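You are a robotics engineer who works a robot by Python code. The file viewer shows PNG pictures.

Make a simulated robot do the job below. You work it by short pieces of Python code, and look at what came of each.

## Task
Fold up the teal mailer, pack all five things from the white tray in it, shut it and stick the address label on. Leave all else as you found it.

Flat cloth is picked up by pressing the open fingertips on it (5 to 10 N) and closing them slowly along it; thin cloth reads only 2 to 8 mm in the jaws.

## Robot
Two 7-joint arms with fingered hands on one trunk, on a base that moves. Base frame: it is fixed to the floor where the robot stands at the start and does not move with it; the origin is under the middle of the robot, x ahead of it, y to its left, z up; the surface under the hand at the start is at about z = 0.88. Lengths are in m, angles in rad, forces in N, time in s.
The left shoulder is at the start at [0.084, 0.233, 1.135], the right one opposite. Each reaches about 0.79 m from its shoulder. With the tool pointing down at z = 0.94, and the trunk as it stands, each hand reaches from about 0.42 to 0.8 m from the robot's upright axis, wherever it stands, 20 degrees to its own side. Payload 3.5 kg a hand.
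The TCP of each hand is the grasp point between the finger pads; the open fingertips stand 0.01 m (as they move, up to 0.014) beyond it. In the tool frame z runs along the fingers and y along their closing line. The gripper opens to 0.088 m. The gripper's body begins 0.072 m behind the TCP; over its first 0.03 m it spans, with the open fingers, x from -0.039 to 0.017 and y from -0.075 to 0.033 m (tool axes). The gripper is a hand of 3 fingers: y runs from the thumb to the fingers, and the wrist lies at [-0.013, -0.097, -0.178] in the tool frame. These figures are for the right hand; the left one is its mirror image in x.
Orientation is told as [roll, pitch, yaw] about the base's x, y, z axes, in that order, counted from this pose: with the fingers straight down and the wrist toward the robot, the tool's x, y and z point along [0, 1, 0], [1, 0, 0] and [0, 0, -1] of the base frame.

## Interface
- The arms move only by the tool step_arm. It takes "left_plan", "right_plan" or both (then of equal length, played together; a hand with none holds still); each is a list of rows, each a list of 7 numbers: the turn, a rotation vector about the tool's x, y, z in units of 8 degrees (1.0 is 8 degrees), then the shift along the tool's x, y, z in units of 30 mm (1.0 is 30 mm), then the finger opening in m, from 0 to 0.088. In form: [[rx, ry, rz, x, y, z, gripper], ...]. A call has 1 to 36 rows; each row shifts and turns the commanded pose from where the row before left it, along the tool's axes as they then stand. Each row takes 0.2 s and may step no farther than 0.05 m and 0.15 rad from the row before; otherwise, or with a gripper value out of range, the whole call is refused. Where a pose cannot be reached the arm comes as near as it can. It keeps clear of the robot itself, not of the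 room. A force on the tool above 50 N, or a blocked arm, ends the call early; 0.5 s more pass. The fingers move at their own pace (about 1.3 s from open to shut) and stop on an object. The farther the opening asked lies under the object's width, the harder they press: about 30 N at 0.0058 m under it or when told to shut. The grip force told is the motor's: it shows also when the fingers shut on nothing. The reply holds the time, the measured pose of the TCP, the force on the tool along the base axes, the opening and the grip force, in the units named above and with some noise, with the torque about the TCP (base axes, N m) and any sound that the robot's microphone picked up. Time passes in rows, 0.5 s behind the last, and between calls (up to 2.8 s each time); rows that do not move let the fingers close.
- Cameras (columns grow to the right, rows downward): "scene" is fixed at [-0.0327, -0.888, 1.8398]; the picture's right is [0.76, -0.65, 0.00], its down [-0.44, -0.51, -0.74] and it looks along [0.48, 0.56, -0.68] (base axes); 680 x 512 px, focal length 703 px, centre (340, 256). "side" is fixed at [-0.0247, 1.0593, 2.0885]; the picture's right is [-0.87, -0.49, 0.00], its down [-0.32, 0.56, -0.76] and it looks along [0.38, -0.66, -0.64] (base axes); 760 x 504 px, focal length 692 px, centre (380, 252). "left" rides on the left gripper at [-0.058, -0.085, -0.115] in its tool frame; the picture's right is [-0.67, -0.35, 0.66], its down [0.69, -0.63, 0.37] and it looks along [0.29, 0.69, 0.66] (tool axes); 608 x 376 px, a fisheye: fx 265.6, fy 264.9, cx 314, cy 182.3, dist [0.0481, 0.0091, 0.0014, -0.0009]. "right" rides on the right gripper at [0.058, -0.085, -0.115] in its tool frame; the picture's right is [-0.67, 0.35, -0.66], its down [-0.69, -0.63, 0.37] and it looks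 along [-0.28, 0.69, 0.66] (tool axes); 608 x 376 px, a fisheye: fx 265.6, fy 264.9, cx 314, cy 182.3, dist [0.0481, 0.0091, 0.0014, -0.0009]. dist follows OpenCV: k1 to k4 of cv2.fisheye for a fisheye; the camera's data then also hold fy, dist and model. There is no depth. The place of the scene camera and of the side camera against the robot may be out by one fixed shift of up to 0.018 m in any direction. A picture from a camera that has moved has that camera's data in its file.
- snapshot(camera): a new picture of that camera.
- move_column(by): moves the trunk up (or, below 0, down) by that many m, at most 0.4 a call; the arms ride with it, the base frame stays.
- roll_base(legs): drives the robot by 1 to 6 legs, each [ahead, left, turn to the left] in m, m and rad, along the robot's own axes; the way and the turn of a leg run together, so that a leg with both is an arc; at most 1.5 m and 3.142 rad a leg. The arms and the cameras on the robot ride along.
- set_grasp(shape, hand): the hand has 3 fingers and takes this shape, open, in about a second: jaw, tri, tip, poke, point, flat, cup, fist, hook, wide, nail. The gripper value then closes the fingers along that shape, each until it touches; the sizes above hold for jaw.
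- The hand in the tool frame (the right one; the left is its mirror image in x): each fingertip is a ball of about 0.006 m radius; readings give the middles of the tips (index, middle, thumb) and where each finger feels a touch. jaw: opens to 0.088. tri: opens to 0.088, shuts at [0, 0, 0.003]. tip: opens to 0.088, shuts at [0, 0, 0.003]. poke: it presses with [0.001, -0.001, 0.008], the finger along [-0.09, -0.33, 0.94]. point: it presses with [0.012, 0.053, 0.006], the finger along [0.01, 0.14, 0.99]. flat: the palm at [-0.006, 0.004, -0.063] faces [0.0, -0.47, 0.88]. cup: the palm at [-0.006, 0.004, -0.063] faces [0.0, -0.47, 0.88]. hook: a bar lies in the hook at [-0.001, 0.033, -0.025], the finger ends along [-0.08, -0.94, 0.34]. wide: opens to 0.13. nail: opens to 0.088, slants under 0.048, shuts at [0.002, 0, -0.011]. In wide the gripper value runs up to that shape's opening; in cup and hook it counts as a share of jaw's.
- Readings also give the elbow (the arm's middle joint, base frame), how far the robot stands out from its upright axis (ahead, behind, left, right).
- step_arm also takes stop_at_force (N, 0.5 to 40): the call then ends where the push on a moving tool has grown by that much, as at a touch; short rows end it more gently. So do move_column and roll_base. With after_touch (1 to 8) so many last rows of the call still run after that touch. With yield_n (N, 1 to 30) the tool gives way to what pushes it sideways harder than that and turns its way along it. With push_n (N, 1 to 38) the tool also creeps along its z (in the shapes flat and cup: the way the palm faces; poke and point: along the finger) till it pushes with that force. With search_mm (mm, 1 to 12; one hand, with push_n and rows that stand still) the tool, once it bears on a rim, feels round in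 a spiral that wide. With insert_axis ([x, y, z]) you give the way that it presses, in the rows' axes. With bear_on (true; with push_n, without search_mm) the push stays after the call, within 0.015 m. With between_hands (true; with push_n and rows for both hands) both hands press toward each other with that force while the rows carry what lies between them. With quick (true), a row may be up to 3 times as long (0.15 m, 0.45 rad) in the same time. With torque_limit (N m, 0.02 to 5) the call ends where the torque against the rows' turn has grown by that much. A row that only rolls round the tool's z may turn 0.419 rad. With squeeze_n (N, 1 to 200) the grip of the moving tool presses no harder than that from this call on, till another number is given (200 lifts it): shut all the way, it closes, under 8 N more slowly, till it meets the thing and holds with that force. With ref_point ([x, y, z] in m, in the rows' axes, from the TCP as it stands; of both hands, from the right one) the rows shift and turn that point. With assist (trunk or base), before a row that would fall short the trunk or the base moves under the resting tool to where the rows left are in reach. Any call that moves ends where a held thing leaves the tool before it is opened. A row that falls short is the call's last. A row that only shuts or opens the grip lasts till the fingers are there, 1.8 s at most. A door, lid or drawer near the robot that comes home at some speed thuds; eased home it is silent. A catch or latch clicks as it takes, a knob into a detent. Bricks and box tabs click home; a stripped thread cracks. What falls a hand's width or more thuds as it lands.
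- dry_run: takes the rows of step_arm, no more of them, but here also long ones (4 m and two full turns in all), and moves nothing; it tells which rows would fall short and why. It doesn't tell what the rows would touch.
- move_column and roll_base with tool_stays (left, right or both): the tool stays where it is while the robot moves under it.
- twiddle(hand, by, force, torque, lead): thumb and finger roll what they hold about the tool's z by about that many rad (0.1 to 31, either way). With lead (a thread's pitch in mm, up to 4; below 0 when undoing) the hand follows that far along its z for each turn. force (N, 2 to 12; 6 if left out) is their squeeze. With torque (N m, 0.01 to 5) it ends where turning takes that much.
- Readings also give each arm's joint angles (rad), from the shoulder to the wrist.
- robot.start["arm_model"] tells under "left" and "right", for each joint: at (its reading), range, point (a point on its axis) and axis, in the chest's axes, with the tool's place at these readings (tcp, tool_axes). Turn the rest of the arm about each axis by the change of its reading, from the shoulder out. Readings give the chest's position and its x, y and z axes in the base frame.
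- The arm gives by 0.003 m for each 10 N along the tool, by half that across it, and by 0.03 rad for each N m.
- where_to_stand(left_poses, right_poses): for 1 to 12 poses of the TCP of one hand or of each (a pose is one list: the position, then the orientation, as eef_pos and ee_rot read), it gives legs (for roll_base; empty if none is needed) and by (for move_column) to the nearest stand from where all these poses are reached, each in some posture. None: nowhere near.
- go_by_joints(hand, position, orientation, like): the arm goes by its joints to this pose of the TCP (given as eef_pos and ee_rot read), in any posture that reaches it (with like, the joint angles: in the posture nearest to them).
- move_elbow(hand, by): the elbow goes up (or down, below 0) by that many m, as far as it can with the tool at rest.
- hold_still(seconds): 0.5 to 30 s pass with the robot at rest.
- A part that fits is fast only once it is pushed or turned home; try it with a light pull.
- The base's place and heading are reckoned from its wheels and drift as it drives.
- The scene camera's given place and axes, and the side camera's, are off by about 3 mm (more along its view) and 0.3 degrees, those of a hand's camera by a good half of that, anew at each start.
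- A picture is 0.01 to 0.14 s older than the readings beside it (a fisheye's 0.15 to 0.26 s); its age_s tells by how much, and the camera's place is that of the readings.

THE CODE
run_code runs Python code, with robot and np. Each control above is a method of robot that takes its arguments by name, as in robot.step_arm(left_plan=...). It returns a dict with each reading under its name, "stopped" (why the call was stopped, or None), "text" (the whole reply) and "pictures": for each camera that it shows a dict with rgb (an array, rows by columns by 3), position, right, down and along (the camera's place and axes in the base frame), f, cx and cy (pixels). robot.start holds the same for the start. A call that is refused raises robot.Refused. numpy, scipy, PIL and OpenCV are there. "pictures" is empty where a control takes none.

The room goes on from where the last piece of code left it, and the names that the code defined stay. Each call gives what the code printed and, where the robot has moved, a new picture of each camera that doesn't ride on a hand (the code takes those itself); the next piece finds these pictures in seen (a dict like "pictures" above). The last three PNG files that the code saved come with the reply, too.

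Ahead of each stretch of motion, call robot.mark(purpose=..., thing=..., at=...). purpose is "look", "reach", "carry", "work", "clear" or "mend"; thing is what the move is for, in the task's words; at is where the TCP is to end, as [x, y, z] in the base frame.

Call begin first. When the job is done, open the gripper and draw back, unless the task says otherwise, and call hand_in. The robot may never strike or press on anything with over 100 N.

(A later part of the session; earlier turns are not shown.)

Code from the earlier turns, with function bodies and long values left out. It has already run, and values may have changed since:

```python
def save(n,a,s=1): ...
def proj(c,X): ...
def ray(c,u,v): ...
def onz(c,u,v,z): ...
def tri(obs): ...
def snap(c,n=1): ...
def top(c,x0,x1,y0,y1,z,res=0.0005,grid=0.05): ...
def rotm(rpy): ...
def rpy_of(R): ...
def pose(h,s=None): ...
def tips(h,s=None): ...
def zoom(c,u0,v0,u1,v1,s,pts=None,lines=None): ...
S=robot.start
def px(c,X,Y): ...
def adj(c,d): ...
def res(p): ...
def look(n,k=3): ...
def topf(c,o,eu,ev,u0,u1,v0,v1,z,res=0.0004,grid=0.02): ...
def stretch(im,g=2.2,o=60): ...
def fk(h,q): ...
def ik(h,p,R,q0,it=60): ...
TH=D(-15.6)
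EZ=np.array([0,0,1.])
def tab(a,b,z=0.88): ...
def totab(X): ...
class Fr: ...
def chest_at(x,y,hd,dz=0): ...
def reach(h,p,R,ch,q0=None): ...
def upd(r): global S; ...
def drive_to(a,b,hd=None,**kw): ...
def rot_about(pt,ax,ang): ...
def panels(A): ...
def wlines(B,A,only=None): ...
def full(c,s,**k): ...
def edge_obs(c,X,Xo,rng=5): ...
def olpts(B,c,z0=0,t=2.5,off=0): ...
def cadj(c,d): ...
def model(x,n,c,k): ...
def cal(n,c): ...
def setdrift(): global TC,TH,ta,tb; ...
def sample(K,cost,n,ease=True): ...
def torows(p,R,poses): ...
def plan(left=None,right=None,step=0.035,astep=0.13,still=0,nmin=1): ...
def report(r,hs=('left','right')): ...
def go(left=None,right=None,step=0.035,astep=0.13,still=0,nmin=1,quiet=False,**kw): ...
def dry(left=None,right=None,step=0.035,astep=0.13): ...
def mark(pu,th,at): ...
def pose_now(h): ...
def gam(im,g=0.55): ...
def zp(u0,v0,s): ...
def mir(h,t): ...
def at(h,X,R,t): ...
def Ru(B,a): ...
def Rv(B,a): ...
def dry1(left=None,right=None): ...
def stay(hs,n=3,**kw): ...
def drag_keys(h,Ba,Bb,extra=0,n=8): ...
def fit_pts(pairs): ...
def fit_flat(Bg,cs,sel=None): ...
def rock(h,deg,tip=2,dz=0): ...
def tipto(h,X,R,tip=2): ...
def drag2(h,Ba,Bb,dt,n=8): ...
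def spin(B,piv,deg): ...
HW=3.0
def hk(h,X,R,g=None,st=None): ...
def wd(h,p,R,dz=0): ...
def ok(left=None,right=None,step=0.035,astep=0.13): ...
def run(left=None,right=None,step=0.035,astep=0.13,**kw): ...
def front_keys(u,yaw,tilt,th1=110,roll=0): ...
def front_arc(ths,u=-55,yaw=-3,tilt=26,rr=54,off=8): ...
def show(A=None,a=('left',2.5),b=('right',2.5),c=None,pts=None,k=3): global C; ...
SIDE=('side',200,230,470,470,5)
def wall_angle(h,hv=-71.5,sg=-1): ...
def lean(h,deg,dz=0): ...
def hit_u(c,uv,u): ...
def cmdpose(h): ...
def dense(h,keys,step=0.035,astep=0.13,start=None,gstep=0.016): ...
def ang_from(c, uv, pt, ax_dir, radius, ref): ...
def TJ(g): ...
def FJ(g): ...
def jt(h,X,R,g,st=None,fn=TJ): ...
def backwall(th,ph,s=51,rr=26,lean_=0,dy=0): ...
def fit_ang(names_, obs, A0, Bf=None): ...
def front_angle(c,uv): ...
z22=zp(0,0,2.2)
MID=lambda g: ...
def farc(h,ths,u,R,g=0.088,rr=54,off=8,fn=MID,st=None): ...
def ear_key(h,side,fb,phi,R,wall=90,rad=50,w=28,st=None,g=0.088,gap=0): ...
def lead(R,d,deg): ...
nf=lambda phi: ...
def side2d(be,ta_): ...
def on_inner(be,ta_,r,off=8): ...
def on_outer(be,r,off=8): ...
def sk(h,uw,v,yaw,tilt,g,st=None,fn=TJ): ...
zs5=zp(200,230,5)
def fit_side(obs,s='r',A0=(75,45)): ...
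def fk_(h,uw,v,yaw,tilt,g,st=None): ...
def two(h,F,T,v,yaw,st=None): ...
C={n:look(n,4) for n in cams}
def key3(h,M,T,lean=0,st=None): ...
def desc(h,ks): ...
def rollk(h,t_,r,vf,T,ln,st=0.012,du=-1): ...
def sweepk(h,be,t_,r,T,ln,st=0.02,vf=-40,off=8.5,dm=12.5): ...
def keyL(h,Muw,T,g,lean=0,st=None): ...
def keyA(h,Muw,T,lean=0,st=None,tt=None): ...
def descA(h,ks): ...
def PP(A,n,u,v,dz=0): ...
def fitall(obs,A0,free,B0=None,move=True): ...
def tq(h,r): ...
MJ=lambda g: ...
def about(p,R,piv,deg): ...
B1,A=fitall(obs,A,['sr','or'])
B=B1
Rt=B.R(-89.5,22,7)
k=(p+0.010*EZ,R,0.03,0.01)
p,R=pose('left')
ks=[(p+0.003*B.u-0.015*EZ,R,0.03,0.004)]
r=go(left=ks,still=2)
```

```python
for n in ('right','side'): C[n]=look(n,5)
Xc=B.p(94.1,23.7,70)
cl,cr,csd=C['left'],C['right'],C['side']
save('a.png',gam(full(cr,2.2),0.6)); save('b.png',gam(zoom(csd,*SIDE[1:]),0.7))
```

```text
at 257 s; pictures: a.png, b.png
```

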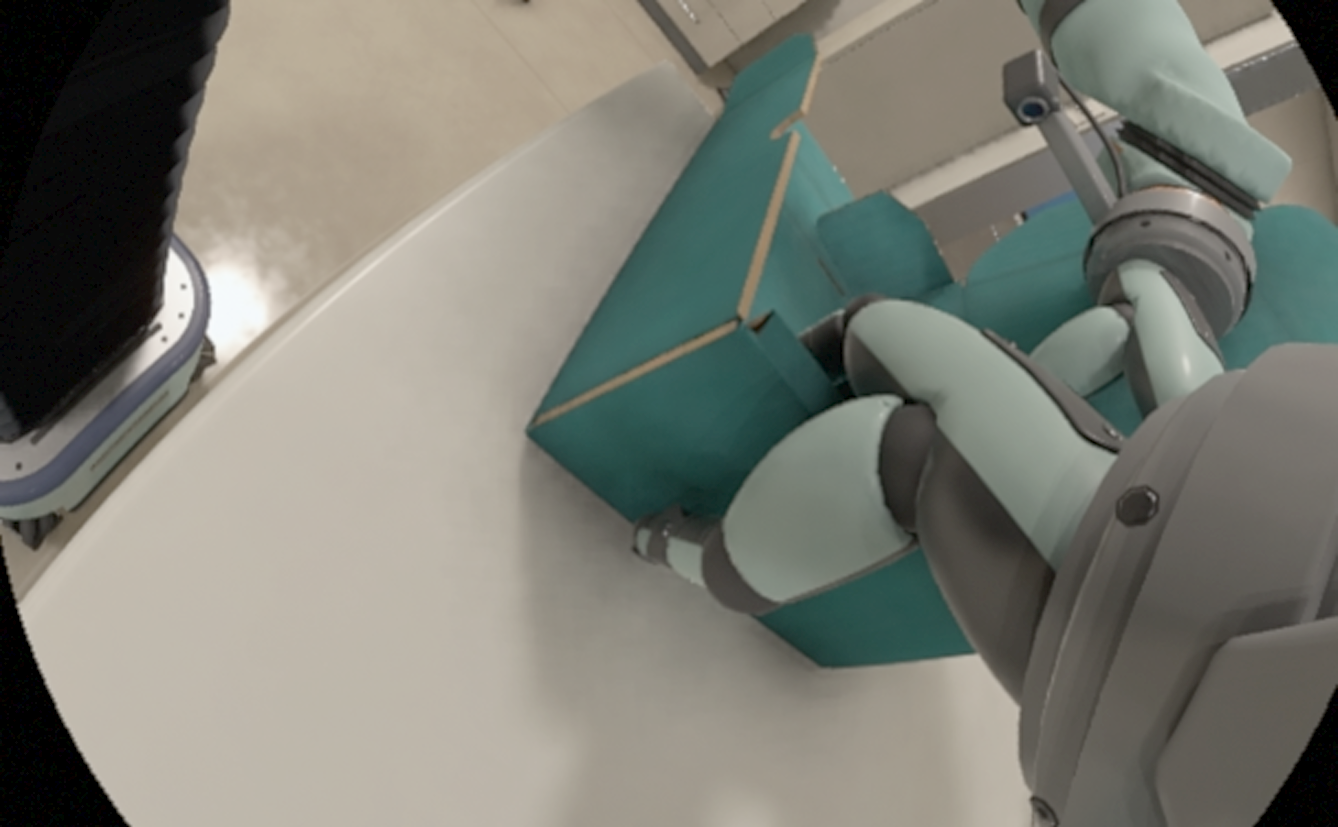

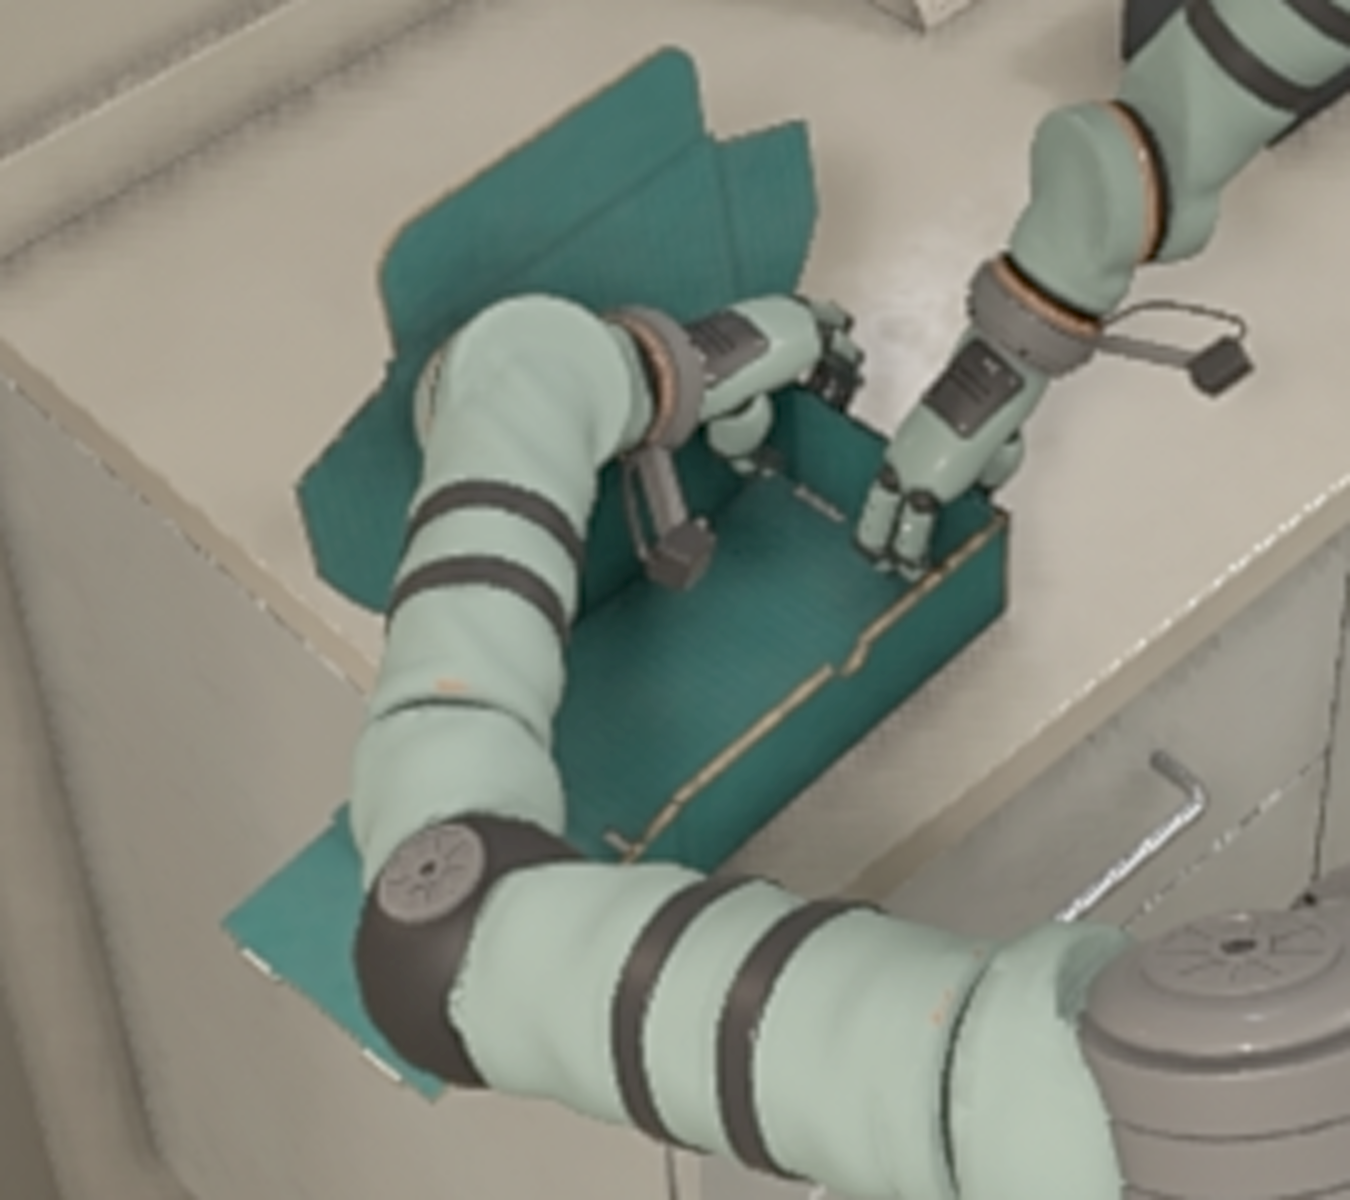

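```python
obs=[(cr,z22(528,431),('or',108,-73,-1.5)),(cr,z22(822,667),('or',108,73,-1.5)),(cr,z22(741,324),('or',174,-73,-1.5)),(cr,z22(775,311),('sr',181,-69,-1.5)),(cr,z22(754,333),('sr',174,-69,-1.5)),
     (cl,z22(798,620),('floor',100.5,69,1.5)),(cl,z22(947,160),('sr',181,-69,-1.5)),(cl,z22(890,540),('floor',102,21,1.5)),
     (csd,zs5(222,922),('il',-243.5,65.5,0)),(csd,zs5(433,1102),('il',-243.5,-65.5,0)),(csd,zs5(1006,606),('or',108,-73,-1.5))]
B1,A=fitall(obs,A,['sr','or']); print('corner by touch',B1.inv(Xc).round(1),'model',PP(A,'sr',181,20,-1.5).round(1),PP(A,'sr',174,20,-1.5).round(1),HW)
B=B1; report(S); print(totab(B.o),np.degrees(B.hd-TH))
save('a.png',gam(full(cl,2.2,lines=wlines(B,A,only=['F','ir','sr','B','floor','slotr1'])),0.7))
```

```text
shift [ -4.9 -14.5   5.9] {'sr': np.float64(87.2), 'or': np.float64(87.8)} res [[-4.2, -1.8], [3.0, 1.6], [-1.8, -0.3], [-2.4, -2.4], [2.9, -0.6], [-1.4, 5.3], [-5.7, 3.5], [-0.7, -2.9], [-0.6, 0.1], [-0.6, -0.5], [0.9, 1.1]]
corner by touch [102.4  27.8  70. ] model [103.7  20.   71.1] [110.7  20.   70.4] 3.0
left tcp [87.9 35.6 66.1] yaw -95.4 tilt 22.2 roll 6.9 F [-0.6  0.4 17.4] g 0.0302 0.0 tips [[109.7, 29.1, 69.6], [109.2, 44.1, 72.8], [68.1, 38.1, 54.5]]
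right tcp [104.3 -30.1  10.7] yaw 83.0 tilt 1.9 roll -7.1 F [-3.5  5.   8.2] g 0.0103 30.4 tips [[97.0, -34.1, 9.4], [95.6, -20.9, 11.6], [110.9, -29.3, 9.2]]
  | left_mean force: [-0.04, -0.19, 18.11]
  | left_touch: [[-0.0051, 0.0189, 0.005], [0.0068, 0.0194, 0.0078], -]
  | right_mean force: [5.21, 1.93, 8.71]
  | right_touch: [[0.0051, 0.005, 0.0016], [-0.0085, 0.0062, 0.0012], [-0.0007, -0.003, 0.0014]]
  | left joints allow a turn about the tool's z of: [0.873, -0.349]
[0.1067 0.1223 0.88  ] 3.709711025201544
at 257 s; pictures: a.png
```

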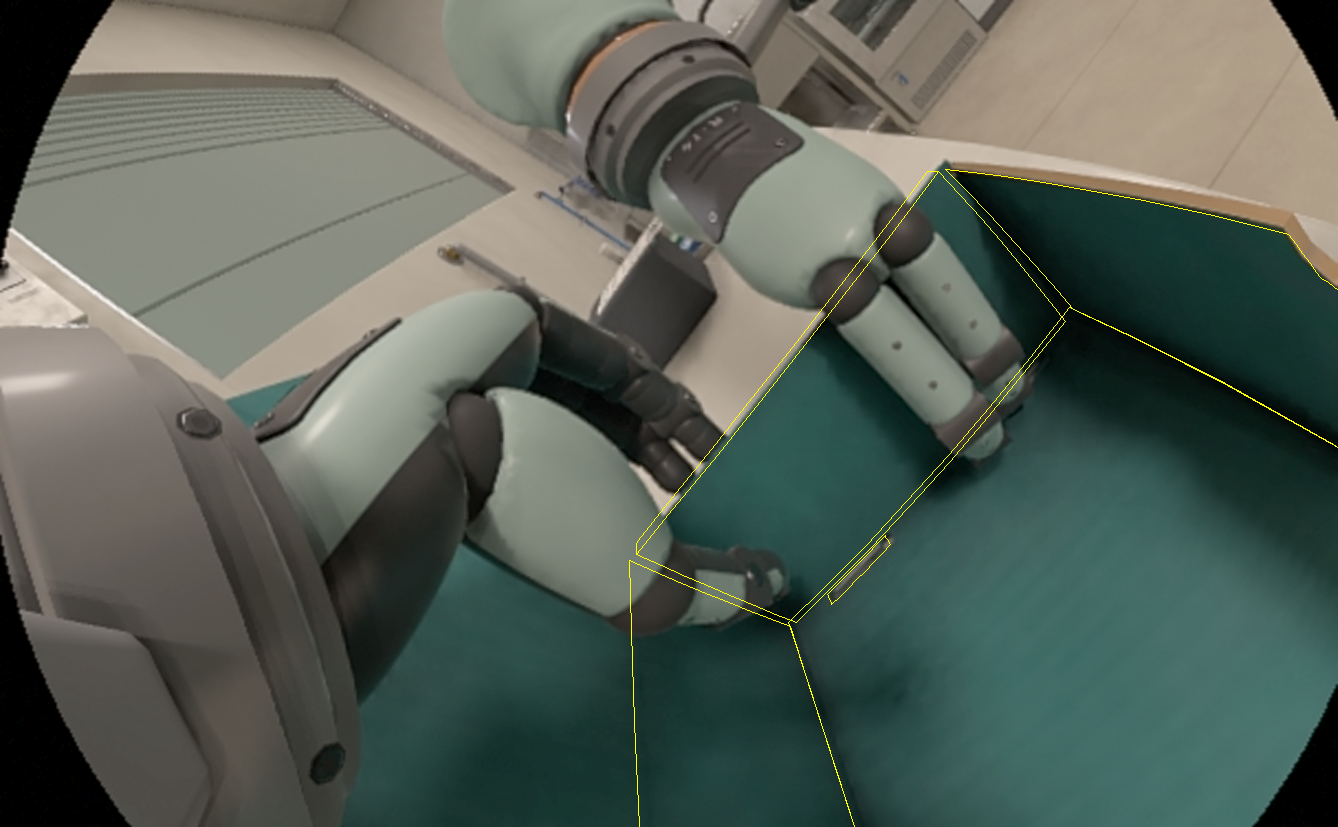

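```python
Rt=B.R(-90,18,6)
ks=[jt('left',B.p(108,35.5,83),B.R(-94,21,6.5),0.03,0.012,fn=FJ),jt('left',B.p(99,34,84),Rt,0.03,0.01,fn=FJ)]
mark('mend','top of the right side wall of the teal mailer',ks[-1][0])
r=run(left=ks,still=1)
ks=[jt('left',B.p(98.5,34,76),Rt,0.03,0.005,fn=FJ),jt('left',B.p(97.5,34,68),Rt,0.03,0.004,fn=FJ)]
mark('work','top of the right side wall of the teal mailer',ks[-1][0])
r=run(left=ks,still=2); report(r,['right']); print(r['left_fingertips'])
C['left']=look('left',8); save('b.png',gam(zoom(C['left'],360,220,440,290,14),0.5)); save('c.png',gam(full(C['left'],2.2),0.6))
```

```text
left tcp [77.2 31.8 76.9] yaw -90.4 tilt 16.9 roll 5.9 F [ 0.1 -0.1  0.2] g 0.029 0.1 tips [[98.6, 27.7, 78.7], [97.9, 40.9, 81.0], [56.4, 32.5, 67.2]]
  | right_touch: [[0.005, 0.005, 0.0023], [-0.0077, 0.0062, 0.0004], [-0.0018, -0.0051, 0.0009]]
  | left joints allow a turn about the tool's z of: [1.222, -0.349]
left tcp [74.8 32.7 65.2] yaw -89.8 tilt 17.9 roll 6.1 F [-1.4  1.3  1.5] g 0.0295 0.1 tips [[96.5, 28.0, 68.6], [95.3, 42.0, 69.7], [54.1, 33.2, 55.1]]
  | left_mean force: [0.1, 1.65, 1.85]
  | left_touch: [[-0.0072, 0.0274, 0.0056], [0.0079, 0.0286, 0.0056], -]
  | right_mean force: [2.21, 1.18, 9.56]
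  | right_touch: [[0.0053, 0.0058, 0.0024], [-0.0077, 0.0059, 0.001], [0.0003, -0.0043, 0.0013]]
  | left joints allow a turn about the tool's z of: [1.222, -0.349]
right tcp [104.8 -29.8  10.7] yaw 83.0 tilt 1.9 roll -7.0 F [-0.9  1.1  7.8] g 0.0106 30.4 tips [[97.5, -33.8, 9.4], [97.5, -19.9, 10.7], [112.7, -30.5, 9.1]]
  | left_mean force: [0.1, 1.65, 1.85]
  | left_touch: [[-0.0072, 0.0274, 0.0056], [0.0079, 0.0286, 0.0056], -]
  | right_mean force: [2.21, 1.18, 9.56]
  | right_touch: [[0.0053, 0.0058, 0.0024], [-0.0077, 0.0059, 0.001], [0.0003, -0.0043, 0.0013]]
  | left joints allow a turn about the tool's z of: [1.222, -0.349]
[[-0.0051, 0.0217, 0.0029], [0.009, 0.0209, 0.003], [0.0003, -0.0228, 0.0033]]
at 260 s; pictures: scene, side, b.png, c.png
```

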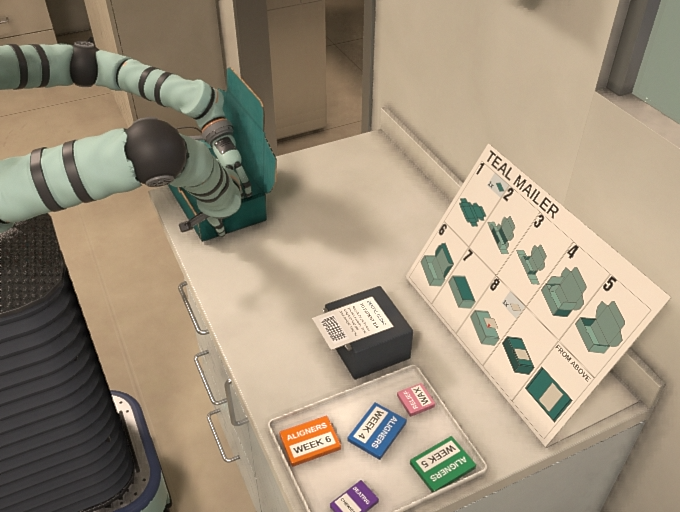

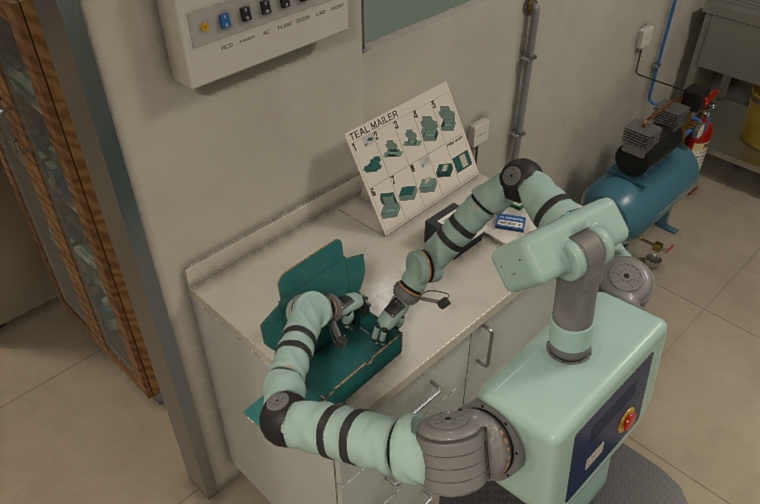

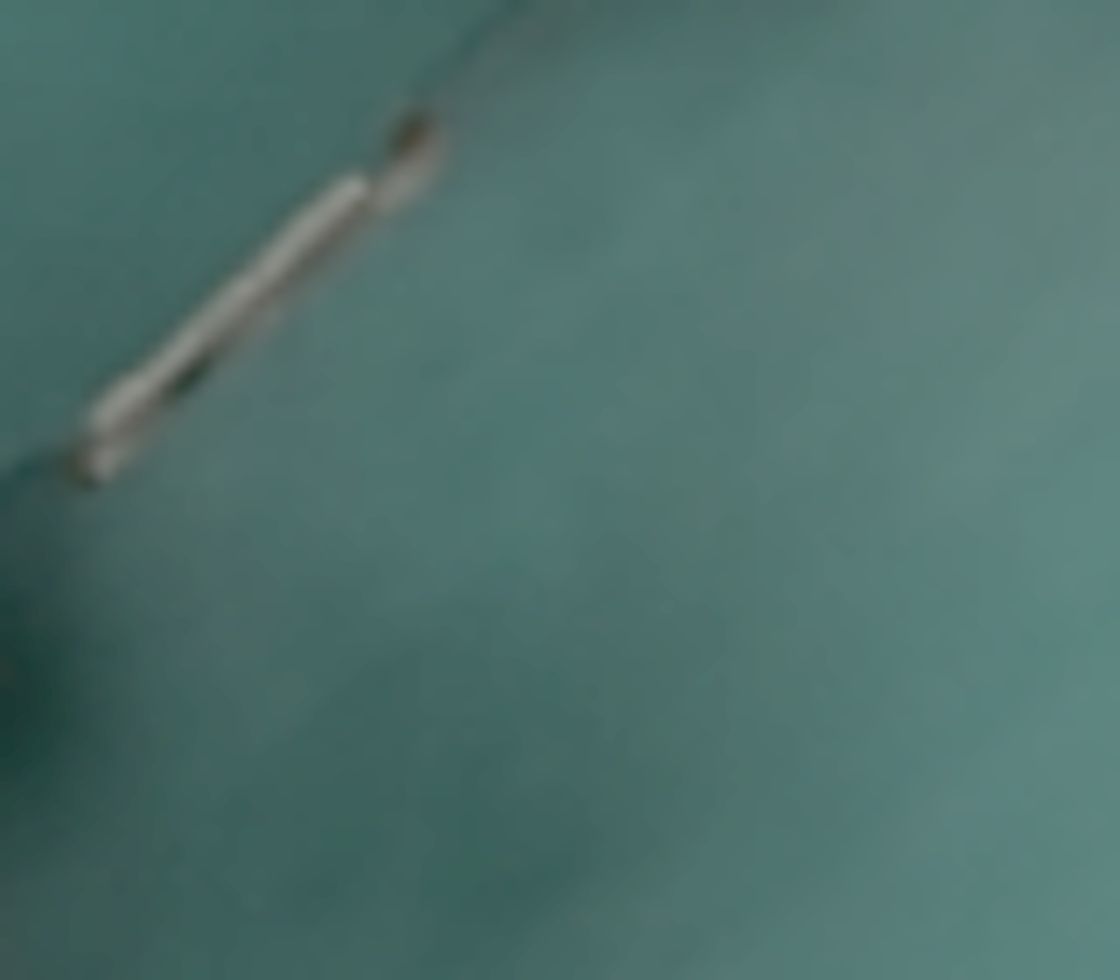

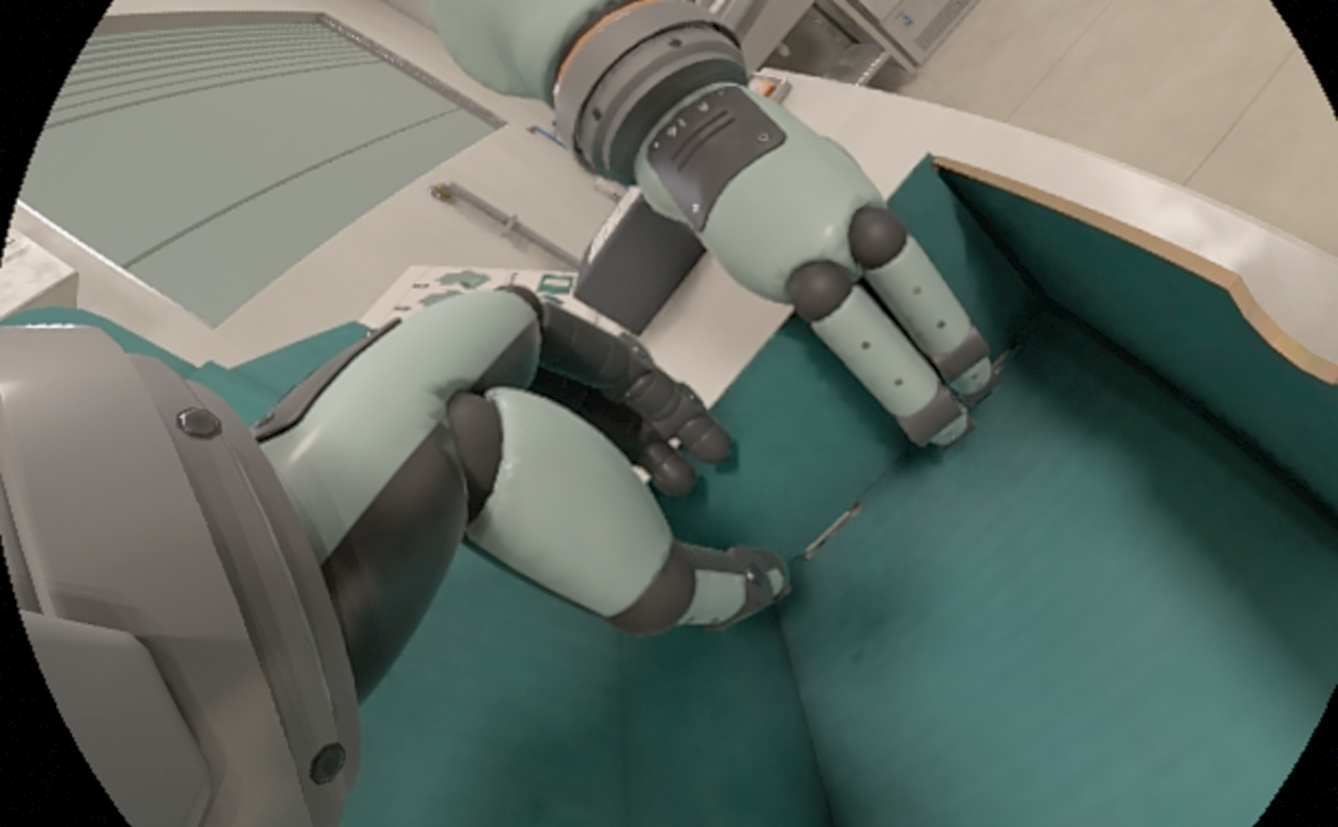

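```python
p,R=pose('left')
kl=[(p-0.008*B.u+0.02*EZ,R,0.03,0.02),jt('left',B.p(40,10,115),B.R(-82,20,4),0.04,0.035,fn=FJ),jt('left',B.p(-10,-10,125),B.R(-75,18),0.05,0.035,fn=FJ)]
p,R=pose('right'); q=B.inv(p)
kr=[(B.p(q[0],q[1],9),B.R(85,4,10),0.0,0.006),(B.p(q[0]+0.5,q[1]-1,12),B.R(86,6,27),0.0,0.006)]
print(kr[-1][1][:,2]@B.v); desc('right',kr); print(ok(left=kl),ok(right=kr))
mark('clear','top of the right side wall of the teal mailer',kl[-1][0])
r=go(left=kl)
C['left']=look('left',8); save('c.png',gam(full(C['left'],2.2),0.6))
```

```text
-0.44638779465823464
[ 99. -21.   5.] [111. -31.   6.] g 0.000 yaw 85 tilt 4 roll 10 wd 0.493
[ 99. -24.   6.] [111. -33.   9.] g 0.000 yaw 86 tilt 6 roll 27 wd 0.545
True True
left tcp [-38.  -21.  117.5] yaw -75.3 tilt 18.0 roll -0.1 F [-0.8 -0.3 -0.1] g 0.0493 0.0 tips [[-7.3, -18.2, 123.9], [-11.2, -3.6, 123.9], [-65.8, -27.9, 105.3]]
  | right_touch: [[0.0048, 0.0048, 0.0021], [-0.0082, 0.0055, 0.001], [-0.0002, -0.0042, 0.0014]]
  | left joints allow a turn about the tool's z of: [4.189, -0.175]
at 262 s; pictures: scene, side, c.png
```

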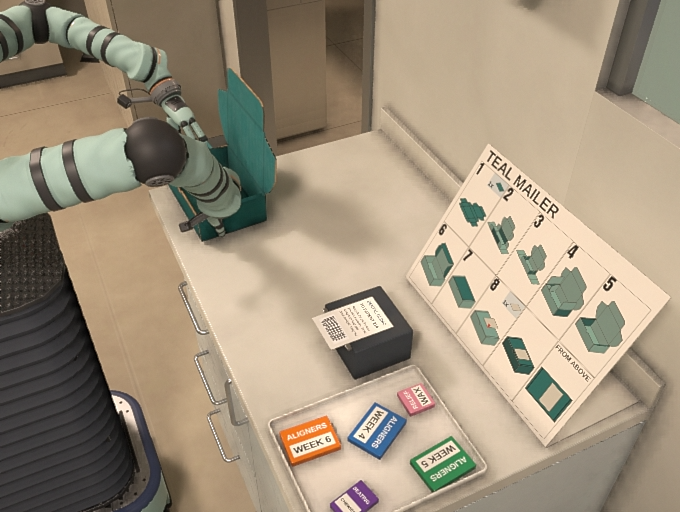

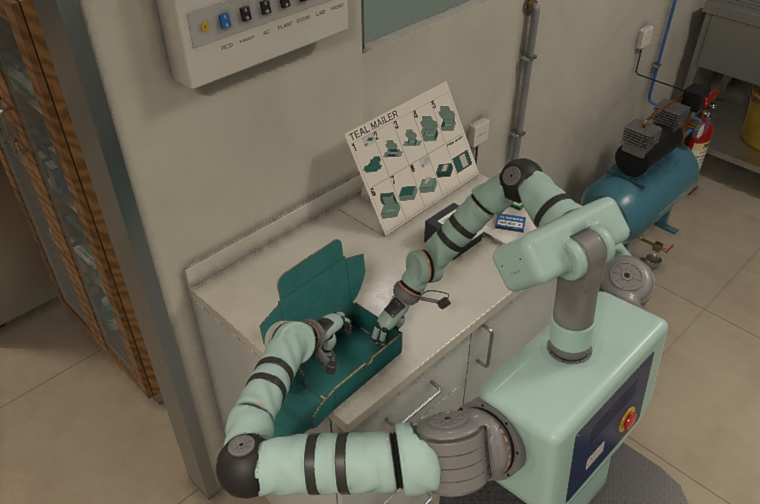

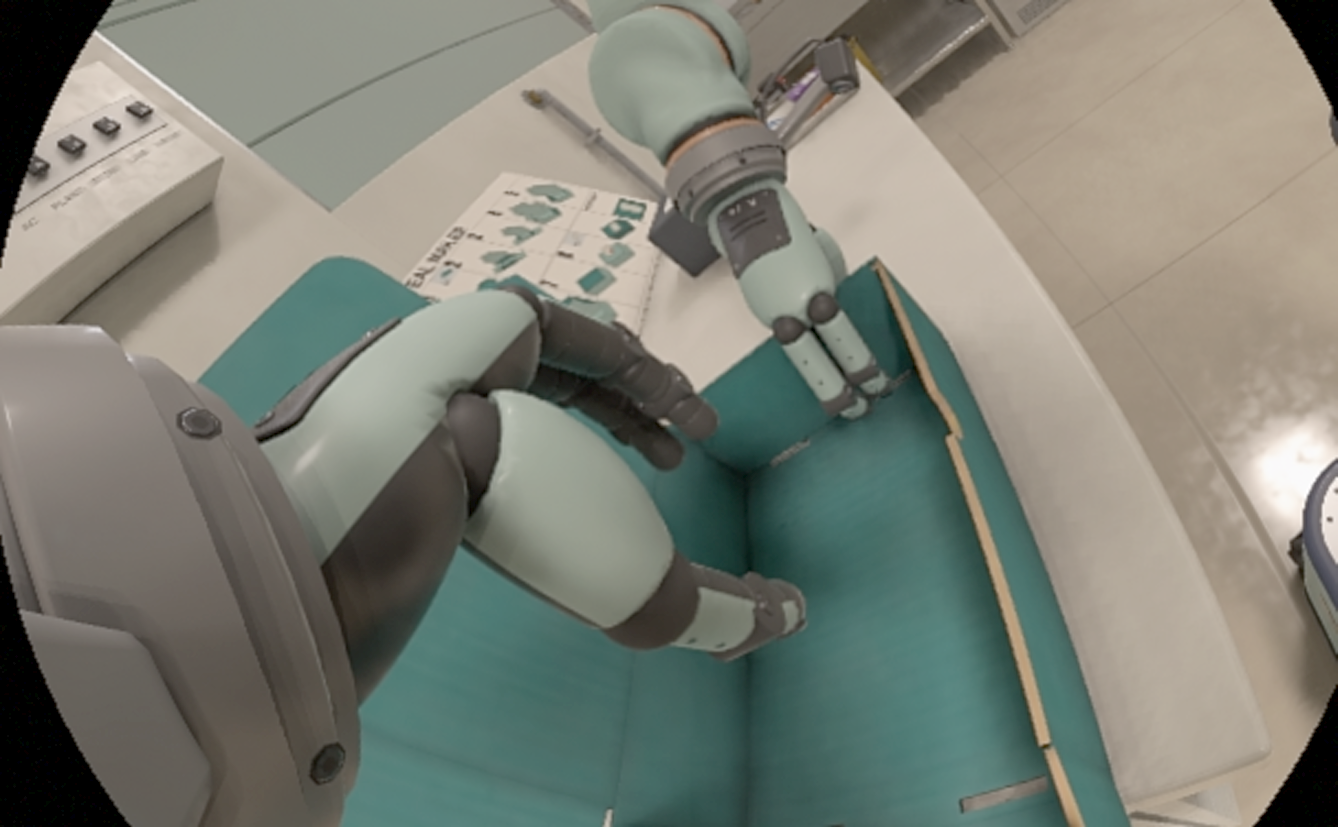

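```python
kr=[(B.p(q[0],q[1],10.5),B.R(85,4,10),0.0,0.006),(B.p(q[0]+0.5,q[1]-1,13),B.R(86,6,27),0.0,0.006)]
mark('work','top of the right side wall of the teal mailer',kr[-1][0])
r=go(right=kr,astep=0.08,still=2); print(tq('right',r))
show(None,a=('left',300,80,440,220,8),b=('right',2.2),c=('side',330,275,420,365,12),k=5)
```

```text
right tcp [106.7 -28.8  14.7] yaw 86.4 tilt 6.1 roll 26.1 F [-1.  -0.5  7.6] g 0.0093 29.9 tips [[100.2, -32.3, 16.6], [100.2, -20.0, 11.6], [115.3, -31.1, 11.9]]
  | left_mean force: [-0.22, 0.25, -0.03]
  | right_mean force: [0.38, 1.19, 7.68]
  | right_touch: [[0.0037, 0.0029, 0.001], [-0.0115, 0.0045, 0.0042], [0.0011, -0.0071, 0.0024]]
  | right joints allow a turn about the tool's z of: [1.047, -0.349]
(array([-1.2,  0.1,  7.7]), array([ 0.79, -0.1 ,  0.13]))
at 265 s; pictures: scene, side, a.png, b.png, c.png
```

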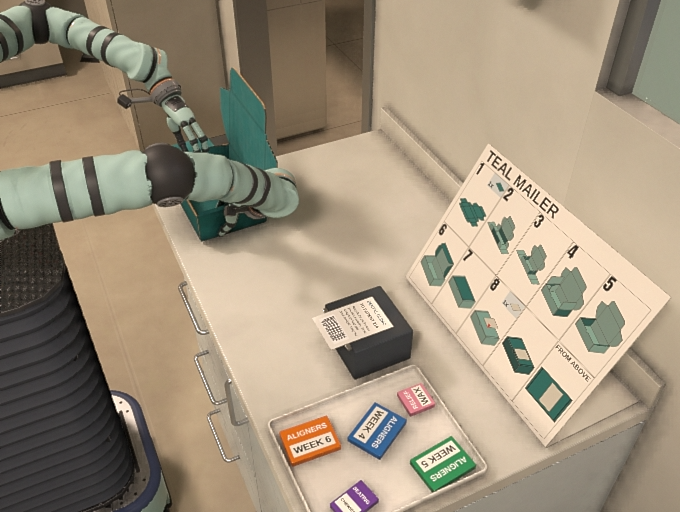

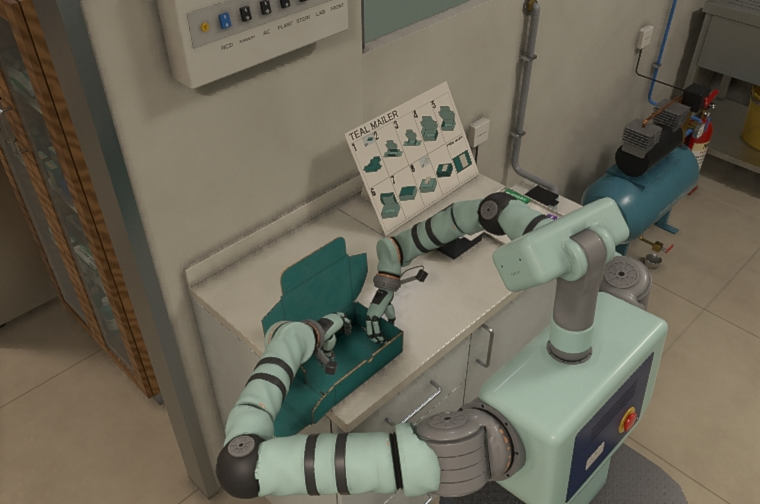

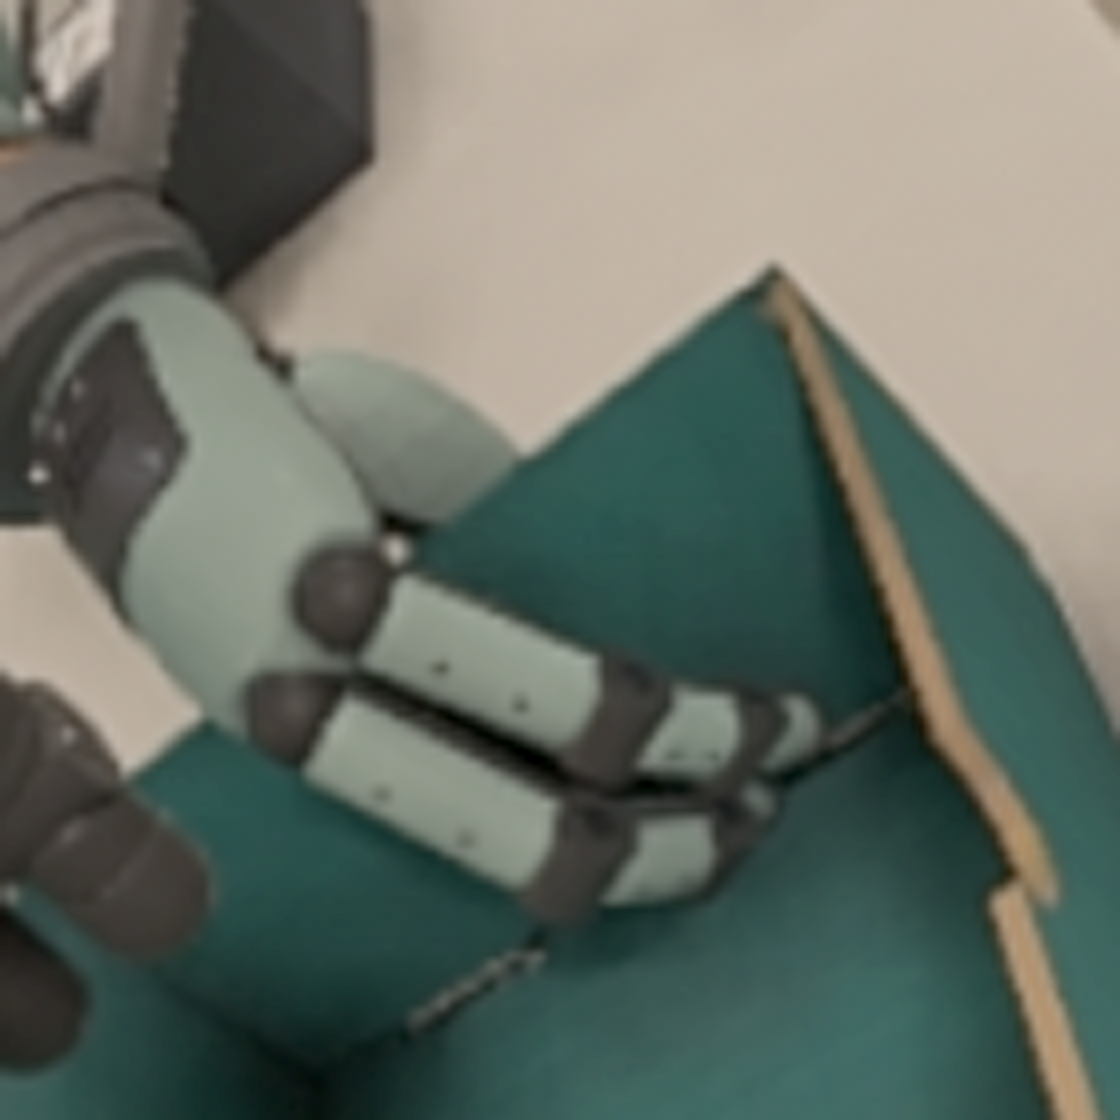

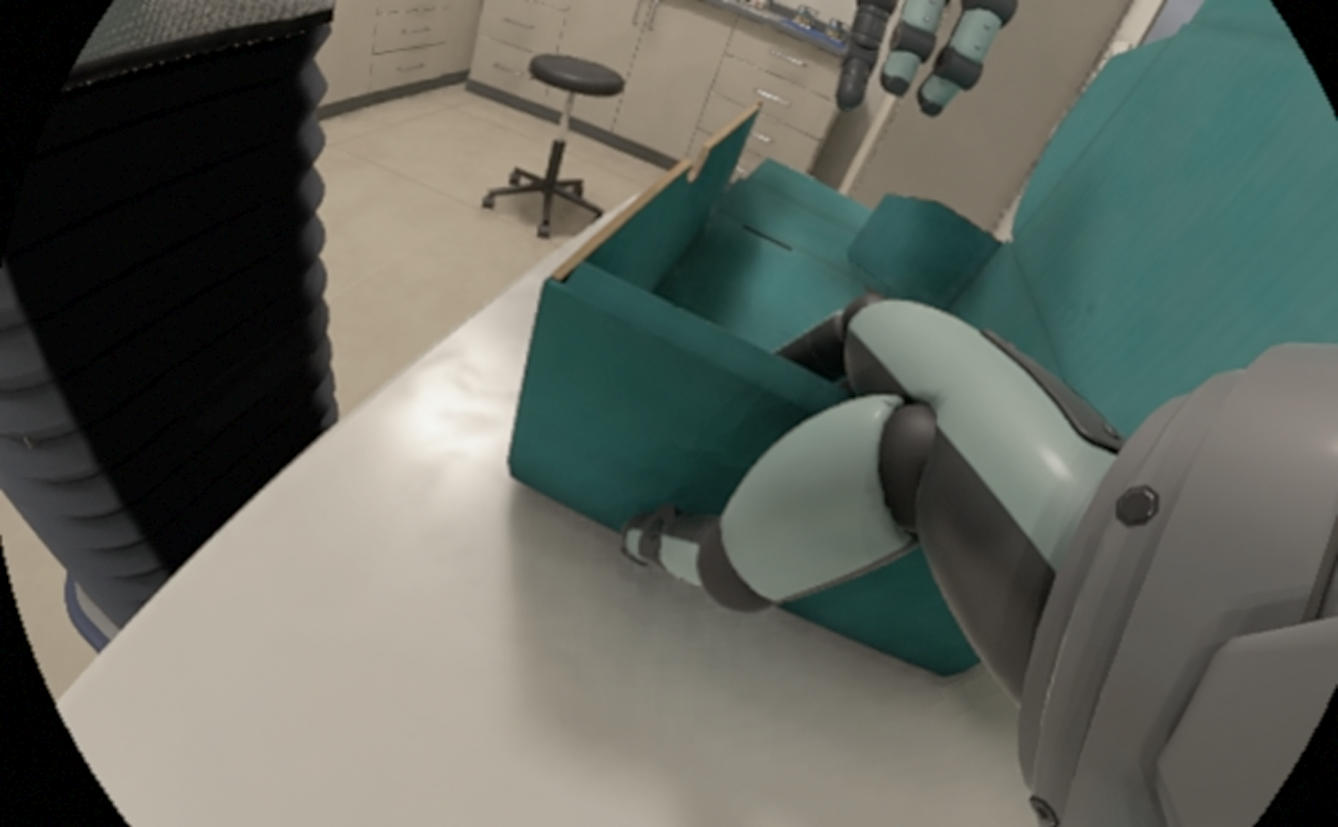

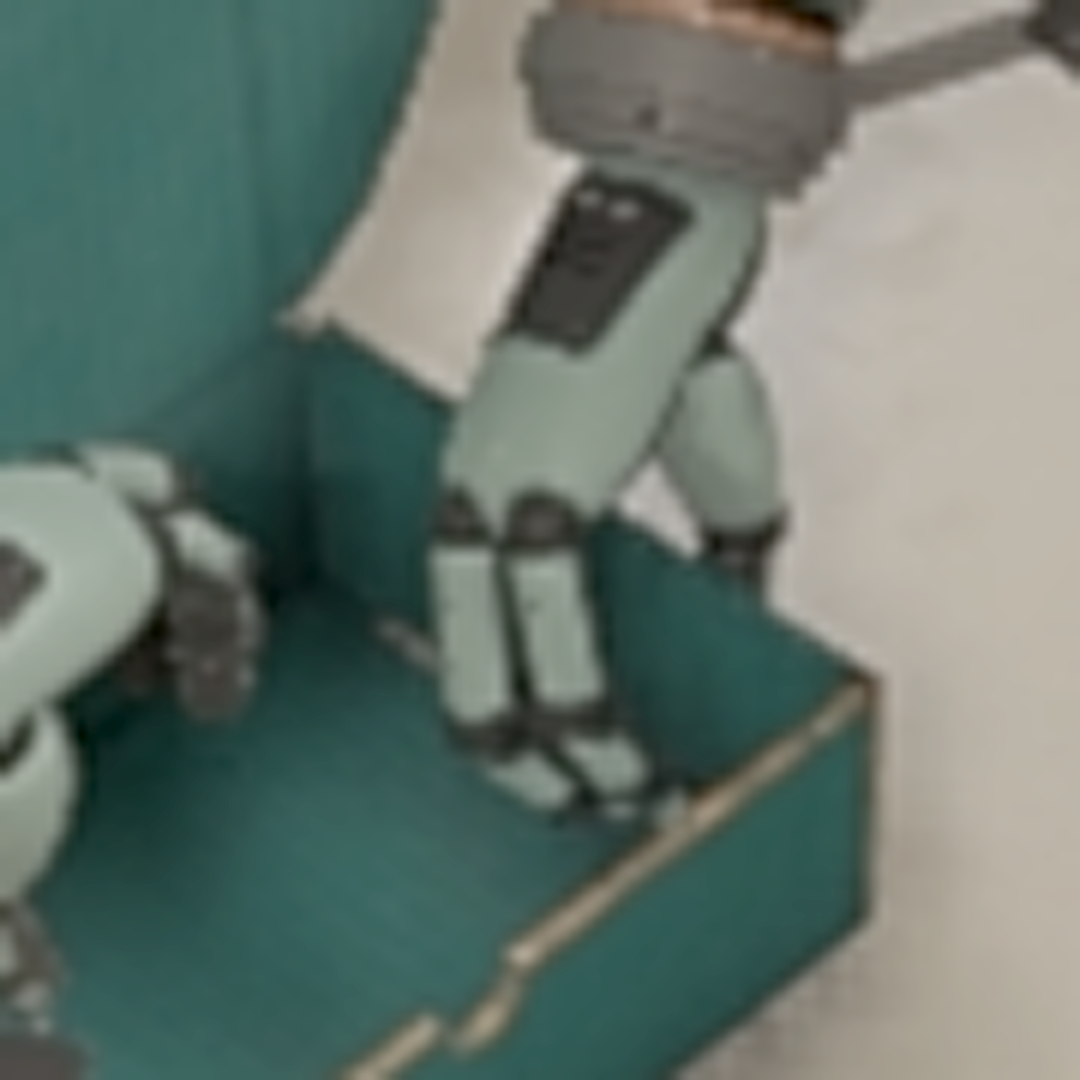

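```python
kr=[(B.p(106,-30,10),B.R(86,6,33),0.0,0.003)]
desc('right',kr)
mark('work','top of the right side wall of the teal mailer',kr[-1][0])
r=run(right=kr,astep=0.04,still=2); print(tq('right',r))
show(None,a=('left',300,80,440,220,8),b=('right',2.2),c=('side',330,275,420,365,12),k=5)
```

```text
[100. -24.   3.] [112. -32.   7.] g 0.000 yaw 86 tilt 6 roll 33 wd 0.564
right tcp [107.6 -28.9  14.6] yaw 85.6 tilt 6.1 roll 31.3 F [ 1.1 -4.3 17.4] g 0.0093 30.1 tips [[101.3, -34.6, 17.4], [99.6, -21.9, 11.9], [115.9, -30.8, 12.5]]
  | left_mean force: [-0.57, -0.06, 0.16]
  | right_mean force: [-4.58, 0.89, 18.31]
  | right_touch: [[0.0066, 0.0025, 0.0012], [-0.0098, 0.0051, 0.0048], [-0.0001, -0.0057, 0.0022]]
  | right joints allow a turn about the tool's z of: [1.222, -0.175]
(array([ 0.1, -4.7, 18.3]), array([ 1.45, -0.18, -0.01]))
at 266 s; pictures: scene, side, a.png, b.png, c.png
```

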